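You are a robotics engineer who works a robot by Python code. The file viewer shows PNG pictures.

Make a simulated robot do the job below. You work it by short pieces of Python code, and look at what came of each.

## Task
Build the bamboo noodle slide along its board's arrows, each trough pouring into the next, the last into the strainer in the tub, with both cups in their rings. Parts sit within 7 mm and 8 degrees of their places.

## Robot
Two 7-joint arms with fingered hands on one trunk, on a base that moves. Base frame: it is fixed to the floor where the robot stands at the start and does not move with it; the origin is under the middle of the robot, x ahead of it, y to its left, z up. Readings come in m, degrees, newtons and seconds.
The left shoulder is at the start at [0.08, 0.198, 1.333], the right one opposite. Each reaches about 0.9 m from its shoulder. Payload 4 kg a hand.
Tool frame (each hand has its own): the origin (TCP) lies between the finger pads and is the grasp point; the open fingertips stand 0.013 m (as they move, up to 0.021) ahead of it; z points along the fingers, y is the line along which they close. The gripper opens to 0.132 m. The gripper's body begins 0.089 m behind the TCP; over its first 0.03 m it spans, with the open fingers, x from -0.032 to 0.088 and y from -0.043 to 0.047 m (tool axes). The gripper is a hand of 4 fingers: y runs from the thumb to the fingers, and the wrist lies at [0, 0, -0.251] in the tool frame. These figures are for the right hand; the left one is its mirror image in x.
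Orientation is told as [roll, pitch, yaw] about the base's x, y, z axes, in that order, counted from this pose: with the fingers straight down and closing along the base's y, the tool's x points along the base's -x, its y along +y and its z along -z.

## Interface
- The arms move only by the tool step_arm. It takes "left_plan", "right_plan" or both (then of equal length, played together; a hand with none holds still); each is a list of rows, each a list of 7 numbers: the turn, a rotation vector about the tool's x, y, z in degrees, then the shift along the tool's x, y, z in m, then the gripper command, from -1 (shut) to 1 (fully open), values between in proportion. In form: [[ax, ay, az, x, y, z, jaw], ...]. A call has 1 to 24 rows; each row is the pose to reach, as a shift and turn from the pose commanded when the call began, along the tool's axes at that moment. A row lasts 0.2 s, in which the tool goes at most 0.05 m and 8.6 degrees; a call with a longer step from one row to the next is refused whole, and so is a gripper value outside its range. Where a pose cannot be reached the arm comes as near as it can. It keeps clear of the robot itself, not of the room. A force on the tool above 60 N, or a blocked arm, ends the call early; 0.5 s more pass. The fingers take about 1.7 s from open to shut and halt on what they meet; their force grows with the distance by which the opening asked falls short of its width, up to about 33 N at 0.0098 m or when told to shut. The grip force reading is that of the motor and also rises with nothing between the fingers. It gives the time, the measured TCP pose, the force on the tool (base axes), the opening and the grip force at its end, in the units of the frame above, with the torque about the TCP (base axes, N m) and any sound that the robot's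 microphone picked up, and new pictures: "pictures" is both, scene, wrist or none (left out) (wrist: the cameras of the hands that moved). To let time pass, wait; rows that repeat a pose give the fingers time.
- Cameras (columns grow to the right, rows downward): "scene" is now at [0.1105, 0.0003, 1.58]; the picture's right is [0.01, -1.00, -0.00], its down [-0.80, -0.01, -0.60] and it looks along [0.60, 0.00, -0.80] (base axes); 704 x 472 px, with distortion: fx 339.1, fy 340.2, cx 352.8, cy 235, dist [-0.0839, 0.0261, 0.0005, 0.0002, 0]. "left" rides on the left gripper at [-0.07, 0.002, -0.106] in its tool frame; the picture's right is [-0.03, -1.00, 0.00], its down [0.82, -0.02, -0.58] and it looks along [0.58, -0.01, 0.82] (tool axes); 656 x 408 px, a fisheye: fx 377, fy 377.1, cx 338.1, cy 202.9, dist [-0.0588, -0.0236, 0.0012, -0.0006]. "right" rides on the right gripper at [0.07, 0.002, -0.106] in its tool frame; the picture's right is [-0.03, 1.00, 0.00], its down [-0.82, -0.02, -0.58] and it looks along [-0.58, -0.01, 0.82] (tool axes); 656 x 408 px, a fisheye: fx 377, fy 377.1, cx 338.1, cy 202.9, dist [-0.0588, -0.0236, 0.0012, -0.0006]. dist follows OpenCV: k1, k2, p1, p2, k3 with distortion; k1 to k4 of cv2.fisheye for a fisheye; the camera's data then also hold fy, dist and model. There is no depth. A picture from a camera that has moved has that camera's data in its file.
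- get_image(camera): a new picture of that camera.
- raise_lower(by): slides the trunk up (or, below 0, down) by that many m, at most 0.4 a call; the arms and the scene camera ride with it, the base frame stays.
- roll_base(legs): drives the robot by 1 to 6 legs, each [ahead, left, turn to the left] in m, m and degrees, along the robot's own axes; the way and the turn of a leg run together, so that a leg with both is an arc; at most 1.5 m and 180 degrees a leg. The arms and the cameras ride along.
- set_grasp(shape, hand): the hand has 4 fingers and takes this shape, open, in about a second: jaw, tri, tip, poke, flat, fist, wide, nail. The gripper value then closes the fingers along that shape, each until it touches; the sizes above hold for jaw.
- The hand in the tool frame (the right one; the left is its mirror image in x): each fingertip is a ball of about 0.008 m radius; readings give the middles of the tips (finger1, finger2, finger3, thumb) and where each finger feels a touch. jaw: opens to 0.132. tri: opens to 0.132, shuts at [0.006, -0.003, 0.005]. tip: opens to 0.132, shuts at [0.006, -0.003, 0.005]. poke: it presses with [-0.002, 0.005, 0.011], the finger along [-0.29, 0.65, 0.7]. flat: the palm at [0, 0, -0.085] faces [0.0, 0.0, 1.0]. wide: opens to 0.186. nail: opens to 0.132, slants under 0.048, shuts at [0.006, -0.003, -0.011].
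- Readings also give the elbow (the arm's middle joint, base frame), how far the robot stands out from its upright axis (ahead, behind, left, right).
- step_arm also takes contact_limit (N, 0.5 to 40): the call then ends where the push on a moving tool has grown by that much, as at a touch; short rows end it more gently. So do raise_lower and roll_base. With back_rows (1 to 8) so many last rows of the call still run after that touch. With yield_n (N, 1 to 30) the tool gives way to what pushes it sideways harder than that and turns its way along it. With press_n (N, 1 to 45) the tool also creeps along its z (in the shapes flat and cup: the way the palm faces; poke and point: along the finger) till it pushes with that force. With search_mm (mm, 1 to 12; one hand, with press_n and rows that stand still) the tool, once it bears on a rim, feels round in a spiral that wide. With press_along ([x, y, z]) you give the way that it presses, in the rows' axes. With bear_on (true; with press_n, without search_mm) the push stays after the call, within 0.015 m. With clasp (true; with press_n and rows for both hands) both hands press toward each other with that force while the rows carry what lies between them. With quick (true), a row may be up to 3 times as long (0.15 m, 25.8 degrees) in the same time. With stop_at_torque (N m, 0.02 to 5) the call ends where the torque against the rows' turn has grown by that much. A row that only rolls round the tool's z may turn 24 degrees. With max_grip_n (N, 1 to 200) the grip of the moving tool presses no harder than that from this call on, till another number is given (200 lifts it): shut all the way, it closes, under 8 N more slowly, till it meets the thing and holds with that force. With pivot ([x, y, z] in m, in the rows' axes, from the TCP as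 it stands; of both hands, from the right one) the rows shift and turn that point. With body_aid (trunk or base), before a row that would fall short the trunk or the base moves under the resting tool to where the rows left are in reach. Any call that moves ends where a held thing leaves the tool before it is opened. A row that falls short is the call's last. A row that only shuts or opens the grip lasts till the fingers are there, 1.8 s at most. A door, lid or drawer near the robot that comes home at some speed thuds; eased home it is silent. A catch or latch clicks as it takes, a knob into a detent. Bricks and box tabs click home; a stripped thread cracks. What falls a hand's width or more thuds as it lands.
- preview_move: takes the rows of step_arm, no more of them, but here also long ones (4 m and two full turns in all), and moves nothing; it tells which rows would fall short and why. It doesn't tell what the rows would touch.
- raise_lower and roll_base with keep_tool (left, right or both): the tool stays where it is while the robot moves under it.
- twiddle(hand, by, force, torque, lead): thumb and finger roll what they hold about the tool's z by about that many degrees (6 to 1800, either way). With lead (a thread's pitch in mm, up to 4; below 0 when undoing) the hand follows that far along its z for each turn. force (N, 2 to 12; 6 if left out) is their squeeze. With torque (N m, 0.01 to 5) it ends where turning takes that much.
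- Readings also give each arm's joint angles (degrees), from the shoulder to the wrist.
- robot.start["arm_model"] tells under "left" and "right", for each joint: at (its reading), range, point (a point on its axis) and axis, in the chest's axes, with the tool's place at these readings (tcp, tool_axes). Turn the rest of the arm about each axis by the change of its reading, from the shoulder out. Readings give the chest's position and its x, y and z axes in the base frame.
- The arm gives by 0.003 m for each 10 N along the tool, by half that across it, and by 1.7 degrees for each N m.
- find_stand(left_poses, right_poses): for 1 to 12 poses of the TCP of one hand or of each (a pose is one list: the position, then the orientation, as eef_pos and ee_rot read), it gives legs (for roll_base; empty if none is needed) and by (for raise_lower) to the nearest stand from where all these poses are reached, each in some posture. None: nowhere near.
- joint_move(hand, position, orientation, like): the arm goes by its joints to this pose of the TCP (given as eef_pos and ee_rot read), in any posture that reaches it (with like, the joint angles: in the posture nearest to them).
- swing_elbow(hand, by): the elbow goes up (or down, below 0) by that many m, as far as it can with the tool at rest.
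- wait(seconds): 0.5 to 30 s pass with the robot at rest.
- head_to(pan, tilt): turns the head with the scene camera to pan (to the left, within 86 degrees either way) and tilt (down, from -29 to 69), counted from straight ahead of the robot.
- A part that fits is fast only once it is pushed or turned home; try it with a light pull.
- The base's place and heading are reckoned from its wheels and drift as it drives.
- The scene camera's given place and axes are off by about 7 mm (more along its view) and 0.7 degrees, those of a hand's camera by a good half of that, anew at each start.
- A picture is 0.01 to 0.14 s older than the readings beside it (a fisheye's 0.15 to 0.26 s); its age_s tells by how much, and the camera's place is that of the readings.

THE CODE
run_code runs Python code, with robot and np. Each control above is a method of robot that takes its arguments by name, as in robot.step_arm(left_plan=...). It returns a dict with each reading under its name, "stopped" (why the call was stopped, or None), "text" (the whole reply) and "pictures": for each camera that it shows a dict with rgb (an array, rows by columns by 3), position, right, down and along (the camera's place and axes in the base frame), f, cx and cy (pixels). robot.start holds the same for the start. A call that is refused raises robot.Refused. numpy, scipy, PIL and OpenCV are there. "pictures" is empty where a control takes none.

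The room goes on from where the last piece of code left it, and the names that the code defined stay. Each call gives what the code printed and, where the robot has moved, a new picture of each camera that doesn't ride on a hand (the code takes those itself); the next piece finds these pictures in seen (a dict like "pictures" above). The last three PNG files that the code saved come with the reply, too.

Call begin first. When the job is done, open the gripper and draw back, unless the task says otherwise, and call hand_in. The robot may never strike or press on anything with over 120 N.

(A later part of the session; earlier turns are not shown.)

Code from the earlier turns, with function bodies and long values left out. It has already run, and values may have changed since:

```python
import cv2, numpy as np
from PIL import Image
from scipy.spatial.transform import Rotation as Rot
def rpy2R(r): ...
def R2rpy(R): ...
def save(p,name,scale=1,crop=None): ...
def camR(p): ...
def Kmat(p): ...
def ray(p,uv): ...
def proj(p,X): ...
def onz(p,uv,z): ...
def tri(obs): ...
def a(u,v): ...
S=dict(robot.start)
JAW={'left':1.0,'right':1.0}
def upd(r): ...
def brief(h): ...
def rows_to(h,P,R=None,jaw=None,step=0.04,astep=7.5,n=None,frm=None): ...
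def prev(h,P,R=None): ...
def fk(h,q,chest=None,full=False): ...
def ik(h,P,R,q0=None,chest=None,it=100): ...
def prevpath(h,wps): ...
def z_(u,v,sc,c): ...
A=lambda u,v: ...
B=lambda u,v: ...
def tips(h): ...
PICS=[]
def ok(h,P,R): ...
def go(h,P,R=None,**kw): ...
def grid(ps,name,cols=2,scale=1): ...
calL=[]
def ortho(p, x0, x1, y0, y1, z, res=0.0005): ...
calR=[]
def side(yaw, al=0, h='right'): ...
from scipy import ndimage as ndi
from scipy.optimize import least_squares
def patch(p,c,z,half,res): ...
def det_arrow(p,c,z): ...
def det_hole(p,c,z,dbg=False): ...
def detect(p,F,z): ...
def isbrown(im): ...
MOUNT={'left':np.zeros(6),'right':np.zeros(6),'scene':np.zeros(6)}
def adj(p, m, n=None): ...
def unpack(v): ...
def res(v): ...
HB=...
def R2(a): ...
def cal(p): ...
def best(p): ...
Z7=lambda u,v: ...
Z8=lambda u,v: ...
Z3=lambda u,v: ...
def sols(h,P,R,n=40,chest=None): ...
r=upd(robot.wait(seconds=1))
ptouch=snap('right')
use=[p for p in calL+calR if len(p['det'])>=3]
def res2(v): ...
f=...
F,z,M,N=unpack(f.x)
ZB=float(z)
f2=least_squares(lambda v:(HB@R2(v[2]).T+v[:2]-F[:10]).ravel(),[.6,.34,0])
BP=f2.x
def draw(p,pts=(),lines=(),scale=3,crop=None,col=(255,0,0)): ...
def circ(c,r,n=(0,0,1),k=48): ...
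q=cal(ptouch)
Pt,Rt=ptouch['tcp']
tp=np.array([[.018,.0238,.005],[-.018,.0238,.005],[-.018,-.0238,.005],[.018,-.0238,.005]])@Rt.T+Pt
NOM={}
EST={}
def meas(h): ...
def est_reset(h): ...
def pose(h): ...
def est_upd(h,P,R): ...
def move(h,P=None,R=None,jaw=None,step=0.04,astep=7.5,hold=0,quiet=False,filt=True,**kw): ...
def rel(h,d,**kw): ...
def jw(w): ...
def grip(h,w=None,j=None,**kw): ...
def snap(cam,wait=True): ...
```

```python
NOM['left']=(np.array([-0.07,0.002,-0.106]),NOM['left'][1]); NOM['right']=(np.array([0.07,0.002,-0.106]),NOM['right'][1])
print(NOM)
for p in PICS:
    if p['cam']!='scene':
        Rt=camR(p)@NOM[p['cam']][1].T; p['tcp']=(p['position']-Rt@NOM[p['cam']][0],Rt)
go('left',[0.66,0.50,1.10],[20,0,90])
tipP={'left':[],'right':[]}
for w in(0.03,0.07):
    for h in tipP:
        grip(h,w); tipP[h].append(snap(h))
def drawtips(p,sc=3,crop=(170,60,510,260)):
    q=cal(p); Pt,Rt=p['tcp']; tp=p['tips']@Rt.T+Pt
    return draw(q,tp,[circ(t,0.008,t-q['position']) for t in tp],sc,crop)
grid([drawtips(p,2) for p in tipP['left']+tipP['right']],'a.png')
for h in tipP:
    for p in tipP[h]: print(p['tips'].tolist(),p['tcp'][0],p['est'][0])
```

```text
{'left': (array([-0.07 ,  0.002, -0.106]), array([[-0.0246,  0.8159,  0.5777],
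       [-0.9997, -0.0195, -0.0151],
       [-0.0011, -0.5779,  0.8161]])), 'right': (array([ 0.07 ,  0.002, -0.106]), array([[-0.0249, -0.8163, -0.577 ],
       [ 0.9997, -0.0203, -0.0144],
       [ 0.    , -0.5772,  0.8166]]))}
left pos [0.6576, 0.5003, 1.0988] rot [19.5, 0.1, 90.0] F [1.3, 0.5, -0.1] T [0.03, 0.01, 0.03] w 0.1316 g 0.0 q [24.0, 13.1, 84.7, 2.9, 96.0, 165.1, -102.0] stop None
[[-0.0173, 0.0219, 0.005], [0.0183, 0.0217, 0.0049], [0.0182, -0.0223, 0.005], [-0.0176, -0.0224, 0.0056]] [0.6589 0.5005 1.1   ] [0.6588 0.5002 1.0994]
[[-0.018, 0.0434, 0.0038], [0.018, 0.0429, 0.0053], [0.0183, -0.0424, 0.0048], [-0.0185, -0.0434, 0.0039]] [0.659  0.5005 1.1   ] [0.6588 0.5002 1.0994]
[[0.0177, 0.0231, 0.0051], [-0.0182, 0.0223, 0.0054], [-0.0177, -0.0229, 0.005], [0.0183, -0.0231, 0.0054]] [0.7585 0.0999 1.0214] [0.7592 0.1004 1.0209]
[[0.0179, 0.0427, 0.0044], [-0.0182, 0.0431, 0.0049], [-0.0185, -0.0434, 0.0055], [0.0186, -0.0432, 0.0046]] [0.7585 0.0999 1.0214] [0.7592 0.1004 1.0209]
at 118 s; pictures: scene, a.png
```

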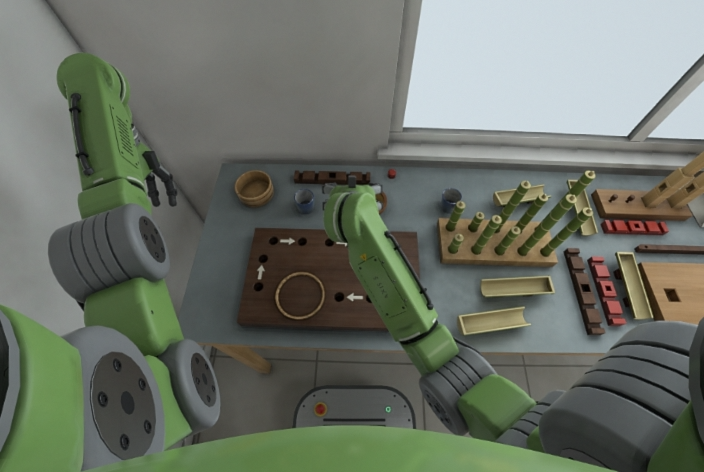

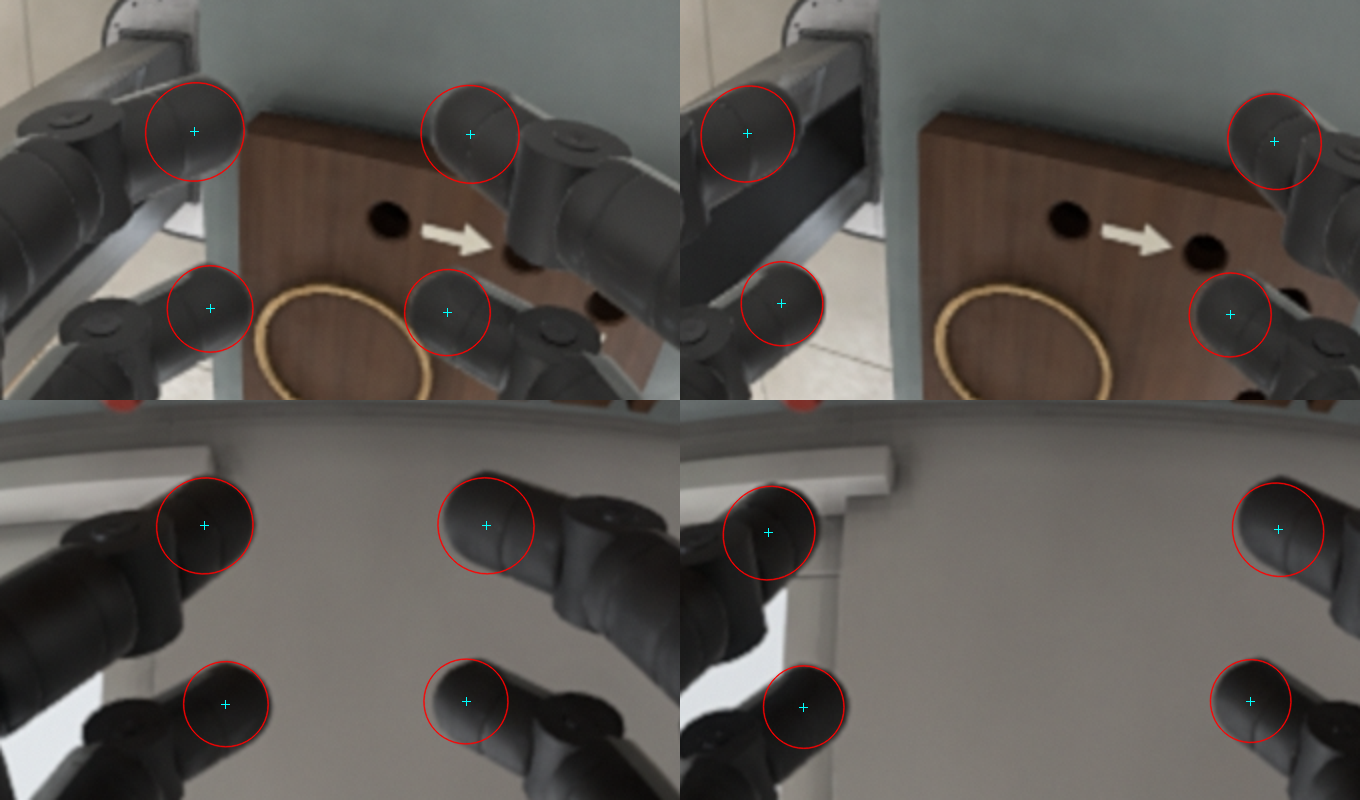

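```python
def crop_at(p,X,half,out=430):
    uv=proj(p,X)[0]; d=np.linalg.norm(np.array(X)-p['position']); r=int(half/d*p['f'])+1
    return (int(uv[0])-r,int(uv[1])-r,int(uv[0])+r,int(uv[1])+r)
def view(p,X,half,pts=(),lines=(),out=430):
    c=crop_at(p,X,half); sc=max(1,int(round(out/(c[2]-c[0]))))
    return cv2.resize(draw(p,pts,lines,sc,c),(out,out),interpolation=cv2.INTER_AREA)
b=best
print('tub rim',tri([(b(calL[0]),(465,308)),(b(calR[3]),(1136-656,730-408))]), tri([(b(calL[0]),(465,308)),(b(calR[7]),(752-656,16))]))
print('strainer rim',tri([(b(calL[0]),(203,272)),(b(calL[1]),(1061-656,286)),(b(calL[3]),(1108-656,483-408)),(b(calR[8]),(468,500-408))]))
print('cup rim',tri([(b(calL[0]),(352,291)),(b(calL[3]),(899-656,440-408)),(b(calR[6]),(198,138)),(b(calR[5]),(1137-656,903-816))]))
```

```text
tub rim (array([0.9503, 0.4127, 0.8211]), [[-0.1, -1.4], [-0.0, 1.4]]) (array([0.9263, 0.4011, 0.8427]), [[0.2, 0.1], [0.2, 0.0]])
strainer rim (array([0.8727, 0.0525, 0.8321]), [[-0.2, -0.8], [0.6, -0.3], [0.4, 0.6], [0.4, -1.4]])
cup rim (array([0.8722, 0.2402, 0.8548]), [[-1.0, 0.4], [-2.2, -1.5], [1.2, -0.2], [-0.9, -0.8]])
at 118 s; pictures: none, as the robot has not moved
```

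```python
go('right',[0.68,0.0,1.08],[0,-10,0],jaw=1)
go('right',[0.66,-0.10,1.10],[0,0,-10])
go('right',[0.56,-0.40,1.10],[0,0,-30])
obj=[]
go('left',[0.70,0.42,1.06],[0,0,120],jaw=1)
for P,R in [([0.78,0.36,0.98],[0,0,180]),([0.78,0.22,0.96],[0,0,170]),([0.76,0.08,0.96],[0,0,165]),([0.86,0.12,0.98],[0,-20,90]),([0.90,0.16,0.99],side(0,55,'left')),([0.92,0.34,0.99],side(0,55,'left'))]:
    if ok('left',P,R):
        move('left',P,R); obj.append(snap('left'))
grid(obj,'a.png')
```

```text
right pos [0.681, 0.002, 1.0781] rot [-0.1, -10.0, 0.3] F [-0.3, -0.2, 0.5] T [-0.02, 0.03, 0.02] w 0.1309 g 0.2 q [-15.7, -16.6, 64.9, 75.8, 113.6, 152.0, 40.3] stop None
right pos [0.6622, -0.0991, 1.1005] rot [0.1, 0.1, -10.0] F [0.7, 0.4, 0.1] T [-0.04, 0.0, -0.04] w 0.1309 g 0.1 q [-0.2, -24.1, 89.1, 53.0, 106.6, 163.1, 26.3] stop None
right pos [0.5609, -0.3983, 1.0991] rot [-0.2, -0.1, -29.9] F [-0.8, 0.0, -0.2] T [-0.02, -0.01, -0.03] w 0.1309 g 0.0 q [46.0, -16.3, 86.6, 45.9, 112.6, 156.4, 6.2] stop None
left pos [0.7024, 0.4191, 1.0626] rot [-0.1, -0.4, 119.9] F [-0.2, 0.3, 0.1] T [0.0, 0.0, 0.02] w 0.132 g 0.1 q [16.3, -8.4, 77.6, 42.9, 120.8, 146.3, -45.1] stop None
left pos [0.7789, 0.3609, 0.9789] rot [-0.1, -0.1, 180.1] F [0.6, -0.4, -0.3] T [0.01, 0.0, -0.01] w 0.132 g 0.0 q [7.6, 15.9, 36.3, 52.4, 131.7, 131.9, 34.4] stop None
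left pos [0.781, 0.2205, 0.9585] rot [0.1, -0.4, 170.0] F [-0.3, -0.4, 1.0] T [0.0, -0.03, -0.01] w 0.132 g 0.1 q [-8.0, 18.4, 31.0, 52.3, 134.6, 127.7, 42.8] stop None
left pos [0.7589, 0.0781, 0.9608] rot [0.3, -0.1, 165.0] F [0.2, -0.2, -0.4] T [-0.02, 0.0, -0.01] w 0.132 g 0.0 q [-23.6, 24.1, 26.0, 50.5, 136.4, 125.2, 55.0] stop None
NOT OK left [0.86, 0.12, 0.98] left hand would fall short: row 5, 6 (row 5: the arm is stretched; short by 0.02 m and 13.0 degrees; the last pose is in reach with the trunk moved by -0.1 m; with body_aid the robot looks for a place from which the rows are in reach)
left pos [0.8994, 0.1605, 0.9907] rot [0.2, -35.0, -0.1] F [0.7, -1.0, -0.5] T [0.03, 0.01, 0.02] w 0.132 g 0.0 q [-15.4, 12.2, 39.3, 46.9, 148.7, 76.1, -94.2] stop None
left pos [0.9202, 0.3408, 0.9878] rot [0.0, -35.2, 0.0] F [0.2, 0.3, -0.7] T [-0.04, 0.0, 0.02] w 0.132 g 0.1 q [5.4, 13.4, 38.4, 45.9, 162.8, 73.7, -116.3] stop None
at 141 s; pictures: scene, a.png
```

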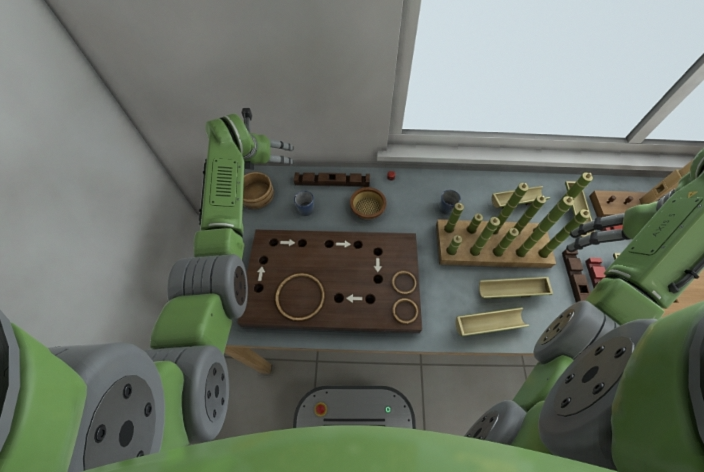

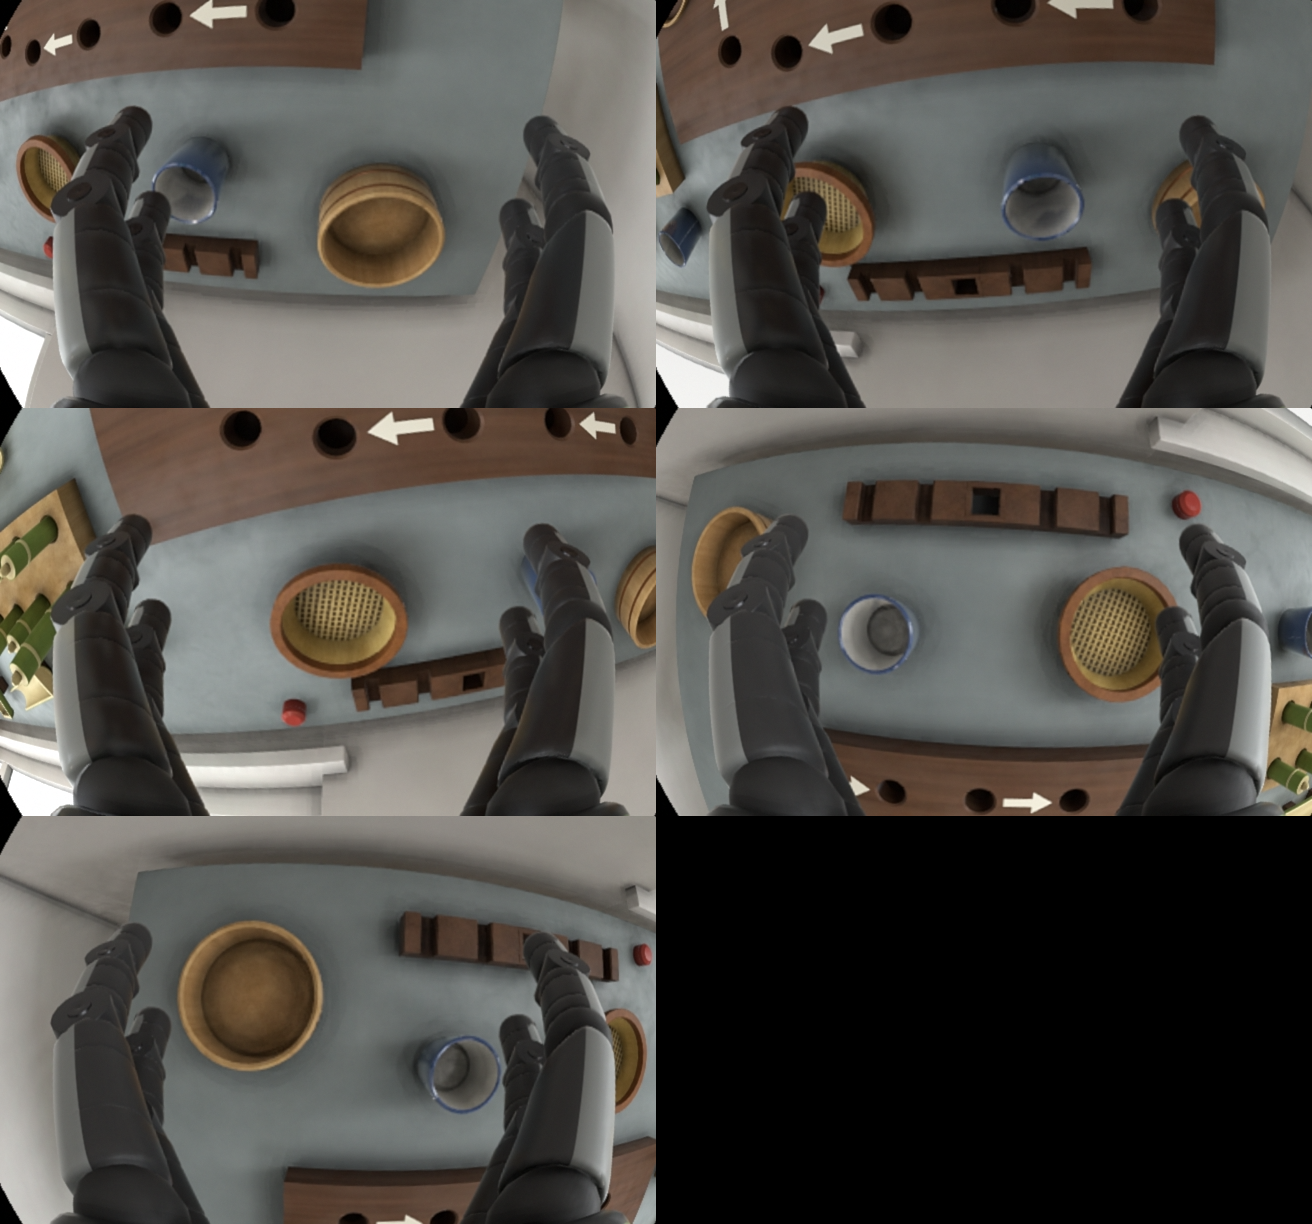

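```python
def edge_pts(p,X,srch=4,sign=0,thr=6,chan=None):
    # X: polyline (3D). returns indices, found pixel, normal
    uv=proj(p,X); t=np.gradient(uv,axis=0); t/=np.linalg.norm(t,axis=1)[:,None]+1e-9; n=np.c_[t[:,1],-t[:,0]]
    s=np.arange(-srch-1,srch+1.01,0.25); U=uv[:,None,:]+s[None,:,None]*n[:,None,:]
    im=p['rgb'].astype(np.float32)
    if chan is not None: im=chan(im)[...,None]
    pr_=np.stack([ndi.map_coordinates(im[...,c],[U[...,1],U[...,0]],order=1,mode='nearest') for c in range(im.shape[2])],-1)
    g=ndi.gaussian_filter1d(pr_,2.0,axis=1,order=1)*4
    g=np.linalg.norm(g,axis=2) if sign==0 else sign*g.sum(2)
    g[:,:4]=0; g[:,-4:]=0
    k=np.clip(g.argmax(1),1,len(s)-2); i=np.arange(len(uv)); a_,b_,c_=g[i,k-1],g[i,k],g[i,k+1]
    off=s[k]+0.25*np.clip((a_-c_)/(2*(a_-2*b_+c_)-1e-9),-.5,.5)
    hh,ww=im.shape[:2]
    good=(b_>thr)&(k>4)&(k<len(s)-5)&(uv[:,0]>3)&(uv[:,0]<ww-4)&(uv[:,1]>3)&(uv[:,1]<hh-4)
    return good,uv+off[:,None]*n,n
def fit_edges(ps,model,v0,srchs=(5,3,2),prior=None,xs=0.001,**kw):
    v=np.array(v0,float)
    for sr in srchs:
        data=[[edge_pts(p,X,sr,**kw) for X in model(v,p)] for p in ps]
        def rs(v):
            o=[]
            for p,d in zip(ps,data):
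                for X,(g,u,n) in zip(model(v,p),d): o.append(((proj(p,X)-u)*n).sum(1)[g])
            if prior is not None: o.append(prior(v))
            return np.concatenate(o)
        f=least_squares(rs,v,loss='cauchy',f_scale=0.5,x_scale=xs); v=f.x
    return v,float(np.median(np.abs(f.fun))),len(f.fun)
O=[cal(p) for p in obj]
tubc,_=tri([(O[0],(381,240)),(O[4],(250,995-816))]); strc,_=tri([(O[2],(340,621-408)),(O[3],(1120-656,634-408))]); cupc,_=tri([(O[1],(1042-656,207)),(O[3],(877-656,633-408)),(O[4],(464,1074-816))])
print(tubc,strc,cupc)
cm=lambda v,p:[circ(v[:3],v[3],k=72)]
res_={}
for nm,c,r_,ps_ in [('tub',tubc,0.051,[O[0],O[4],best(calL[0])]),('str',strc,0.047,[O[2],O[3],best(calL[3]),best(calR[8])]),('cup',cupc,0.025,[O[1],O[3],O[4],O[0]])]:
    v,m,n=fit_edges(ps_,cm,np.r_[c,r_]); res_[nm]=(v,ps_); print(nm,v,m,n)
grid([view(p,v[:3],0.075,[v[:3]],cm(v,p),400) for v,ps_ in res_.values() for p in (ps_+ps_)[:4]],'a.png',4)
```

```text
[0.9284 0.4021 0.8389] [0.8739 0.0535 0.8254] [0.8734 0.2414 0.8523]
tub [0.9285 0.4034 0.8459 0.0501] 0.3319792652436351 191
str [0.8722 0.0518 0.8261 0.0471] 0.49012981191330574 189
cup [0.8729 0.2418 0.856  0.0264] 0.5755964135196497 246
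at 141 s; pictures: a.png
```

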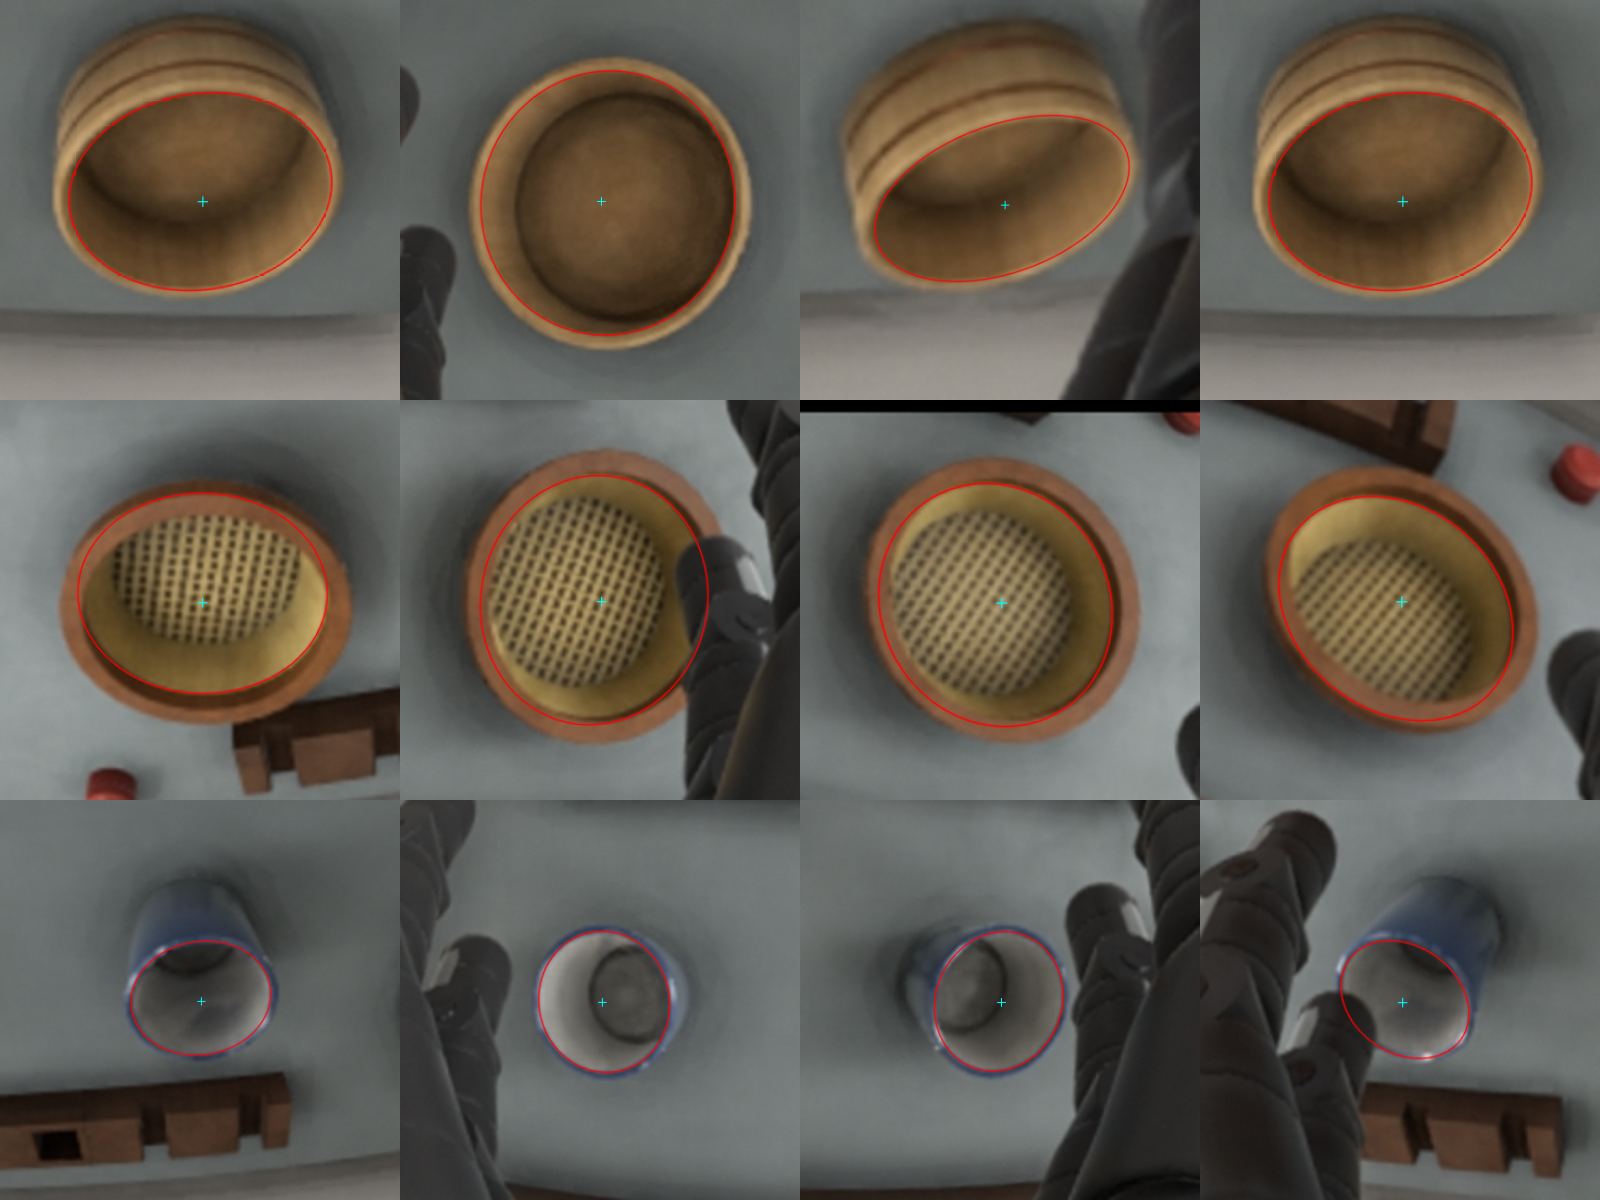

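```python
warm=lambda im:(im[...,0]-im[...,2])*2
cm2=lambda v,p:[circ(v[:3],v[3],k=72),circ(v[:3],v[4],k=72)]
v,m,n=fit_edges([O[2],O[3],best(calL[3]),best(calR[8])],cm2,[0.872,0.052,0.833,0.054,0.045],srchs=(3,2,2)); print('str',v,m,n); STR=v
v,m,n=fit_edges([O[0],O[4],best(calL[0])],cm2,[0.9285,0.4034,0.846,0.056,0.050],srchs=(2,2)); print('tub',v,m,n); TUB=v
RG={}
for nm,c,r_ in [('tub',(0.578,0.232),0.06),('c1',(0.615,-0.04),0.031),('c2',(0.540,-0.036),0.031)]:
    ps_=[best(p) for p in use if p['id'] in ((4,5,6,10,11,13,14) if nm=='tub' else (1,2,3,4,7,8,9,10))]
    v,m,n=fit_edges(ps_,cm2,[*c,ZB+0.005,r_+0.003,r_-0.003],srchs=(4,3,2,2)); print(nm,v,m,n,'board',(v[:2]-BP[:2])@R2(BP[2])); RG[nm]=(v,ps_)
ims=[view(p,STR[:3],0.075,[STR[:3]],cm2(STR,p),400) for p in (O[2],O[3])]+[view(p,TUB[:3],0.075,[TUB[:3]],cm2(TUB,p)+[circ([*TUB[:2],0.805],0.053)],400) for p in (O[0],best(calL[0]))]
ims+=[view(p,v[:3],0.08 if k=='tub' else 0.05,[v[:3]],cm2(v,p),400) for k,(v,ps_) in RG.items() for p in ps_[:4]]
grid(ims,'a.png',4)
print('table corner',tri([(O[3],(694-656,477-408)),(O[4],(139,873-816)),(O[0],(476,294))]))
print('board corner',tri([(O[4],(288,1166-816)),(best(calL[3]),(768-656,520-408))]))
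```

```text
str [0.8739 0.0517 0.836  0.0539 0.0455] 0.39909979584756217 528
tub [0.9283 0.4029 0.8458 0.0552 0.05  ] 0.42000366326979877 366
tub [0.5807 0.2329 0.8437 0.0617 0.0568] 0.2677254701929376 800 board [-0.0201 -0.111 ]
c1 [ 0.6159 -0.0343  0.8453  0.0311  0.0268] 0.19335271865957404 999 board [ 0.0248 -0.3768]
c2 [ 0.541  -0.0316  0.8453  0.0312  0.0269] 0.1473446230240238 623 board [-0.0502 -0.3768]
table corner (array([1.0532, 0.539 , 0.8002]), [[0.5, -0.4], [-1.4, 0.9], [-0.7, 0.3]])
board corner (array([0.787 , 0.3758, 0.8246]), [[-1.5, 2.6], [1.6, -1.9]])
at 141 s; pictures: a.png
```

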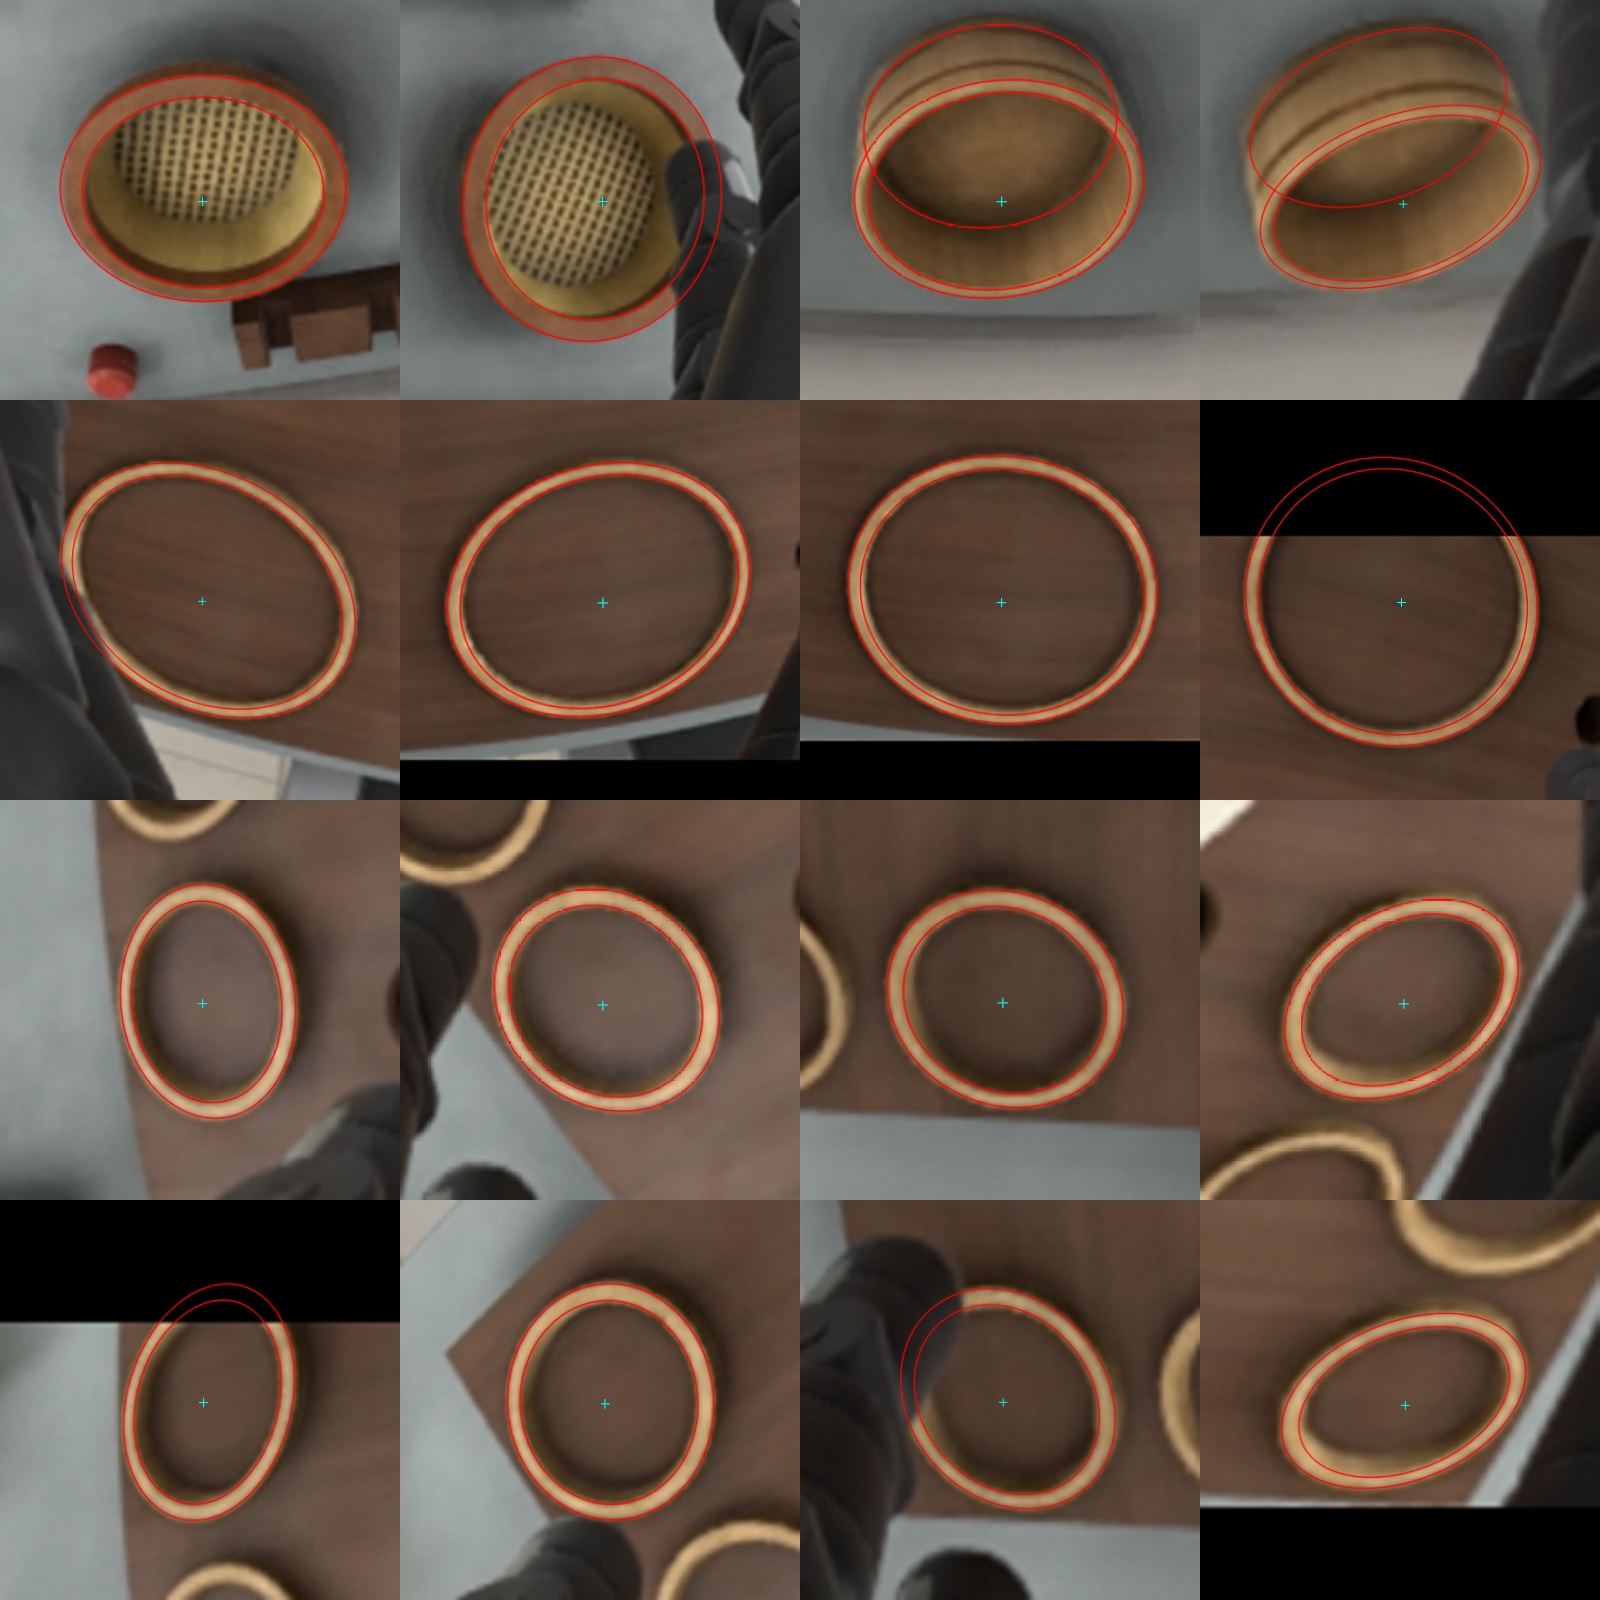

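```python
ZT=0.802
def trunk(by,**kw):
    r=upd(robot.raise_lower(by=by,**kw)); [est_reset(h) for h in EST]; print('chest',S['chest position'],S['stopped']); return r
go('left',[0.90,0.38,1.04],side(5,65,'left'))
trunk(-0.14,keep_tool='both')
print(brief('left')); print(brief('right'))
Rg=side(5,70,'left')
def tcp_for(mid,R,off=(0,0,0.005)): return np.array(mid)-R@np.array(off)
go('left',tcp_for([*TUB[:2],0.90],Rg),Rg)
p=snap('left'); q=cal(p)
v,m,n=fit_edges([q],cm2,TUB,srchs=(3,2,2),prior=lambda v:np.r_[(v[2]-TUB[2])/0.0001,(v[3:]-TUB[3:])/0.0002]); print(v,m,n, p['tcp'][0]+p['tcp'][1]@[0,0,.005])
save(draw(q,[v[:3]],cm2(v,q),2),'a.png')
ok('left',tcp_for([*TUB[:2],0.831],Rg),Rg)
```

```text
left pos [0.9027, 0.379, 1.041] rot [-0.1, -25.0, 5.1] F [0.0, 0.6, -0.9] T [-0.01, 0.05, -0.01] w 0.132 g 0.0 q [8.6, 18.1, 45.5, 41.1, 152.8, 95.4, -122.1] stop None
chest [0.1992, 0.0971, 1.4229] None
left pos [0.9026, 0.3786, 1.0412] rot [-0.1, -24.7, 4.9] F [-0.5, 0.1, -0.8] T [0.0, -0.05, -0.01] w 0.132 g 0.0 q [8.5, 18.5, 45.3, 41.9, 152.0, 97.0, -122.6] stop None
right pos [0.5624, -0.3996, 1.1001] rot [-0.2, -0.1, -29.9] F [0.0, 0.1, 0.2] T [-0.03, -0.01, -0.02] w 0.1309 g 0.0 q [46.0, -16.0, 88.4, 44.7, 109.8, 159.5, 3.4] stop None
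left pos [0.9263, 0.4029, 0.9036] rot [-0.2, -20.2, 5.1] F [-0.3, 0.3, -0.5] T [0.02, 0.0, -0.01] w 0.132 g 0.0 q [10.5, 45.5, 10.7, 21.7, 163.8, 67.6, -114.5] stop None
[0.9272 0.4019 0.8458 0.0553 0.0502] 0.13494364380519358 149 [0.9266 0.4023 0.9007]
NOT OK left [0.9266 0.4028 0.8357] left hand would fall short: row 2, 3, 4, 5, 6 (row 2: joint 5 at its end (1 is at the shoulder); short by 0.009 m and 0.0 degrees; the last pose is in reach with the trunk moved by -0.05 m; with body_aid the robot looks for a place from which the rows are in reach)
at 146 s; pictures: scene, a.png
```

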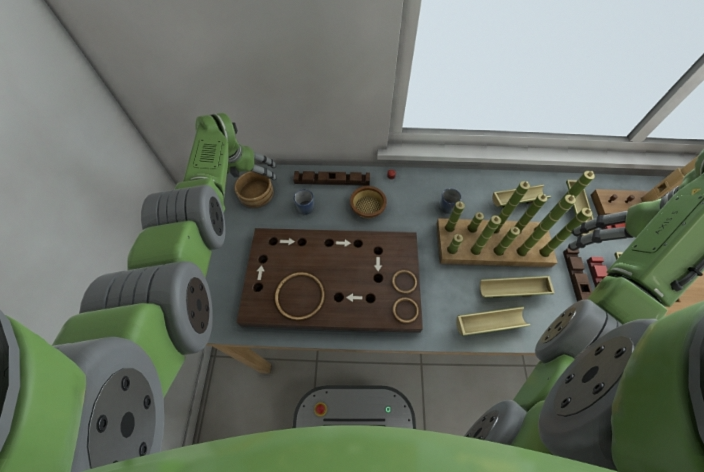

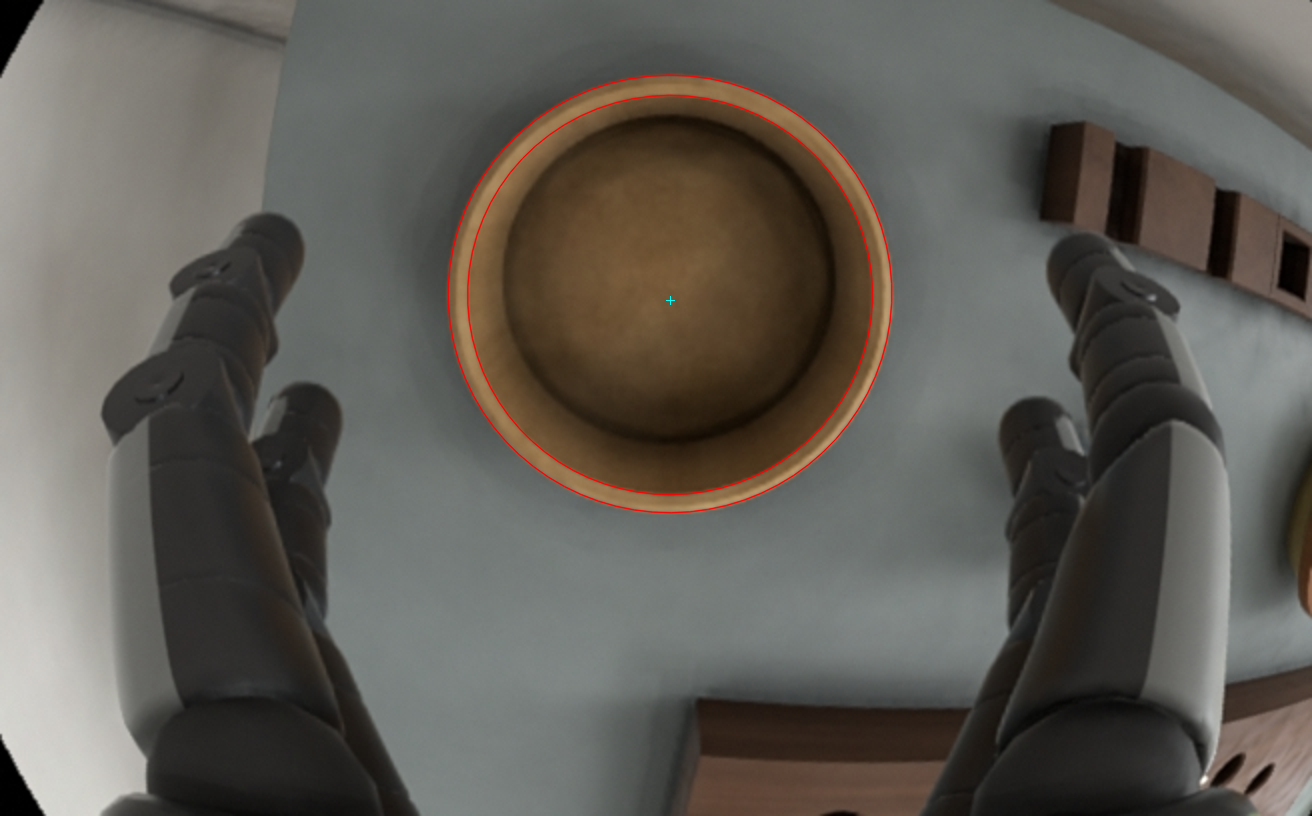

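```python
go('left',[0.90,0.39,1.07],Rg)
r=trunk(-0.14); print(r['text'])
go('left',tcp_for([*TUB[:2],0.90],Rg),Rg)
ok('left',tcp_for([*TUB[:2],0.831],Rg),Rg)
prevpath('left',[(tcp_for([0.85,0.38,0.95],Rg),Rg),(tcp_for([0.58,0.233,0.93],side(-10,70,'left')),side(-10,70,'left')),(tcp_for([0.58,0.233,0.865],side(-10,70,'left')),side(-10,70,'left'))])
```

```text
left pos [0.8994, 0.3907, 1.0683] rot [0.0, -20.1, 5.0] F [0.3, -1.0, 0.1] T [-0.02, 0.0, -0.06] w 0.132 g 0.0 q [9.6, 24.0, 47.4, 36.0, 148.1, 105.7, -127.5] stop None
chest [0.1964, 0.0969, 1.2866] None
t: 150.0
left_eef_pos: [0.8981, 0.3897, 0.9304]
left_ee_rot: [0.0, -20.1, 5.0]
left_ft_force: [0.0, 0.0, 0.2]
left_ft_torque: [-0.01, 0.01, -0.03]
left_width: 0.132
left_grip_force: 0.1
left_shape: jaw
left_fingertips: [[-0.0176, 0.0736, 0.0043], [0.0187, 0.0742, 0.0054], [0.0184, -0.0735, 0.0049], [-0.0179, -0.0737, 0.0056]]
left_joint angles: [9.6, 24.1, 47.1, 36.0, 148.2, 105.5, -127.4]
left_elbow: [0.5108, 0.3341, 1.1116]
right_eef_pos: [0.5608, -0.3996, 0.9594]
right_ee_rot: [-0.2, -0.1, -29.9]
right_ft_force: [0.5, 0.1, 0.0]
right_ft_torque: [0.0, -0.02, 0.0]
right_width: 0.1309
right_grip_force: 0.1
right_shape: jaw
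right_fingertips: [[0.0182, 0.0746, 0.0046], [-0.0178, 0.0739, 0.005], [-0.0176, -0.0741, 0.0046], [0.0182, -0.0737, 0.0051]]
right_joint angles: [46.0, -15.8, 87.6, 45.3, 109.9, 159.4, 3.5]
right_elbow: [0.3586, -0.189, 1.1064]
trunk travel left (down, up): [-0.692, 0.148]
robot x, y, heading: [0.1957, 0.1008, -0.2]
stands out: [0.748, 0.275, 0.381, 0.582]
chest position: [0.1964, 0.0969, 1.2866]
chest axes: [[1.0, -0.0055, -0.0023], [0.0055, 1.0, 0.0004], [0.0023, -0.0005, 1.0]]
head pan, tilt: [-0.1, 60.0]
stops so far: 1
left pos [0.9264, 0.4029, 0.9033] rot [-0.1, -19.9, 5.1] F [0.1, -0.3, 1.1] T [-0.02, -0.04, 0.02] w 0.132 g 0.1 q [10.4, 34.2, 35.9, 30.3, 152.6, 96.4, -124.3] stop None
every row is in reach
at 151 s; pictures: scene
```

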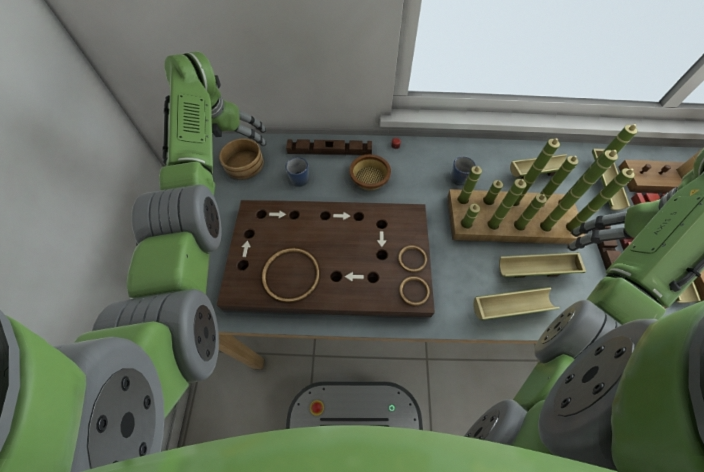

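```python
def actual(p): return p['tcp']
def servo(h,P,R,p=None,**kw):
    # go to true pose (P,R), using the camera-derived pose of picture p
    if p is None: p=snap(h)
    Pa,Ra=p['tcp']; Pe,Re=p['est']
    return move(h,Pe+(np.array(P)-Pa),R@Ra.T@Re,filt=False,**kw)
p=snap('left'); q=cal(p)
v,m,n=fit_edges([q],cm2,TUB,srchs=(3,2,2),prior=lambda v:np.r_[(v[2]-TUB[2])/0.0001,(v[3:]-TUB[3:])/0.0002]); print(v,m,n)
servo('left',tcp_for([*v[:2],0.831],Rg),Rg,p,step=0.01,contact_limit=6)
p=snap('left'); print(p['tcp'][0]+p['tcp'][1]@[0,0,.005])
r=grip('left',j=-1,max_grip_n=16); print(brief('left')); print([l for l in r['text'].split('\n') if 'left' in l and ('touch' in l or 'feel' in l or 'tips' in l)])
p2=snap('left'); grid([p,p2],'a.png')
```

```text
[0.9277 0.4024 0.8458 0.0551 0.05  ] 0.12798230236718747 149
left pos [0.927, 0.4023, 0.835] rot [-0.1, -19.9, 5.0] F [0.2, 0.2, -0.1] T [0.0, -0.01, 0.07] w 0.132 g 0.1 q [10.3, 37.0, 25.3, 28.3, 157.8, 83.8, -119.4] stop None
[0.9276 0.4029 0.8319]
left pos [0.9266, 0.403, 0.8353] rot [0.0, -19.9, 5.0] F [0.4, -0.1, -0.1] T [0.03, 0.02, 0.03] w 0.1005 g 16.2 q [10.3, 36.8, 25.5, 28.5, 157.7, 83.9, -119.5] stop None
['left_fingertips: [[-0.0168, 0.0567, 0.0064], [0.0177, 0.0555, 0.0063], [0.0177, -0.0584, 0.0045], [-0.0193, -0.0581, 0.0061]]', 'left_touch: [[-0.018, 0.0508, 0.0062], [0.0185, 0.0505, 0.006], [0.018, -0.054, 0.0057], [-0.0179, -0.0537, 0.0004]]']
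at 158 s; pictures: scene, a.png
```

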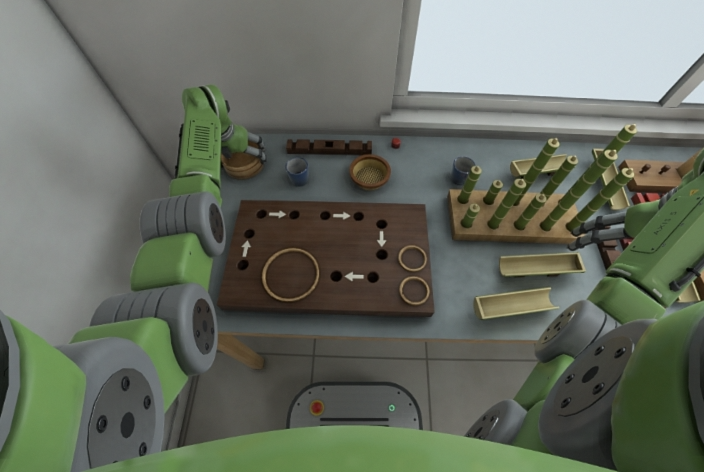

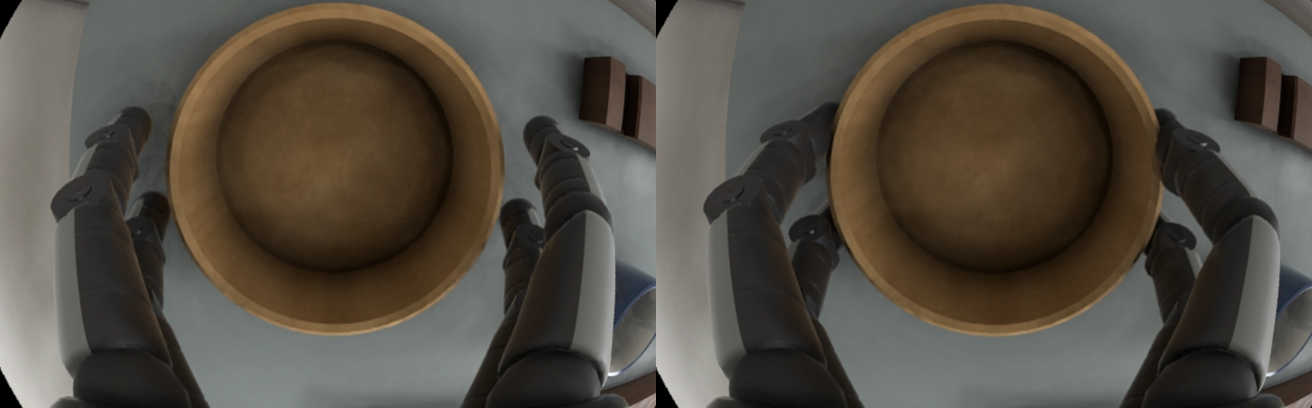

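```python
def b2w(xy): return np.array(xy)@R2(BP[2]).T+BP[:2]
def nrm(a_,b): n=np.array([a_,b,1.]); return n/np.linalg.norm(n)
def tubm(v,p): # centre of rim, tilt
    n=nrm(v[3],v[4]); return [circ(v[:3],0.0500,n,72),circ(v[:3]-n*DEP,RB,n,72)]
q=cal(p2)
vv,m,n=fit_edges([q],lambda v,p:[circ([v[0],v[1],TUB[2]],v[2],k=72),circ([v[0],v[1],TUB[2]-v[3]],v[2]-0.0003,k=72)],[*v[:2],0.05,0.038],srchs=(6,4,3)); print(vv,m,n)
DEP,RB=vv[3],vv[2]-0.0003
Pt,Rt=p2['tcp']; tub_t=Rt.T@(np.r_[vv[:2],TUB[2]]-Pt); print(tub_t)
a1=draw(q,[],tubm(np.r_[vv[:2],TUB[2],0,0],q),1)
rel('left',[0,0,0.02],step=0.008); rel('left',[0,0,0.09],step=0.025)
Rp=side(-10,70,'left'); ring=b2w([-0.020,-0.111])
go('left',np.r_[ring,ZB+0.044+0.05]-Rp@tub_t,Rp,step=0.03)
p=snap('left'); q=cal(p); Pt,Rt=p['tcp']
v,m,n=fit_edges([q],tubm,np.r_[Pt+Rt@tub_t,0,0],srchs=(5,3,2),xs=[.001]*3+[.01]*2); print(v,m,n,Rt.T@(v[:3]-Pt),ring)
grid([a1,draw(q,[],tubm(v,q)+[circ([*ring,ZB+0.006],0.0617)],1)],'a.png')
```

```text
[0.927  0.4006 0.0508 0.0407] 0.24424241107740519 127
[-0.0039 -0.0019 -0.0082]
left pos [0.927, 0.4015, 0.8561] rot [0.0, -19.9, 5.0] F [0.6, 0.5, -1.2] T [0.01, 0.0, -0.01] w 0.1 g 15.6 q [10.3, 35.3, 29.0, 29.7, 156.1, 87.9, -120.9] stop None
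left pos [0.9266, 0.4035, 0.9469] rot [0.0, -19.9, 5.0] F [-0.4, -0.1, 0.4] T [0.0, 0.0, 0.01] w 0.0994 g 16.2 q [10.5, 34.7, 39.9, 30.9, 149.6, 103.1, -127.2] stop None
left pos [0.5795, 0.234, 0.9228] rot [-0.1, -19.8, -9.9] F [0.3, -0.7, -0.3] T [-0.02, 0.04, 0.02] w 0.0989 g 16.0 q [-11.2, -55.7, 72.7, 104.7, 134.4, 127.2, -133.8] stop None
[ 0.5792  0.2338  0.9334 -0.0193  0.0144] 0.2734464998152797 113 [-0.0041 -0.0017 -0.0097] [0.5807 0.233 ]
at 164 s; pictures: scene, a.png
```

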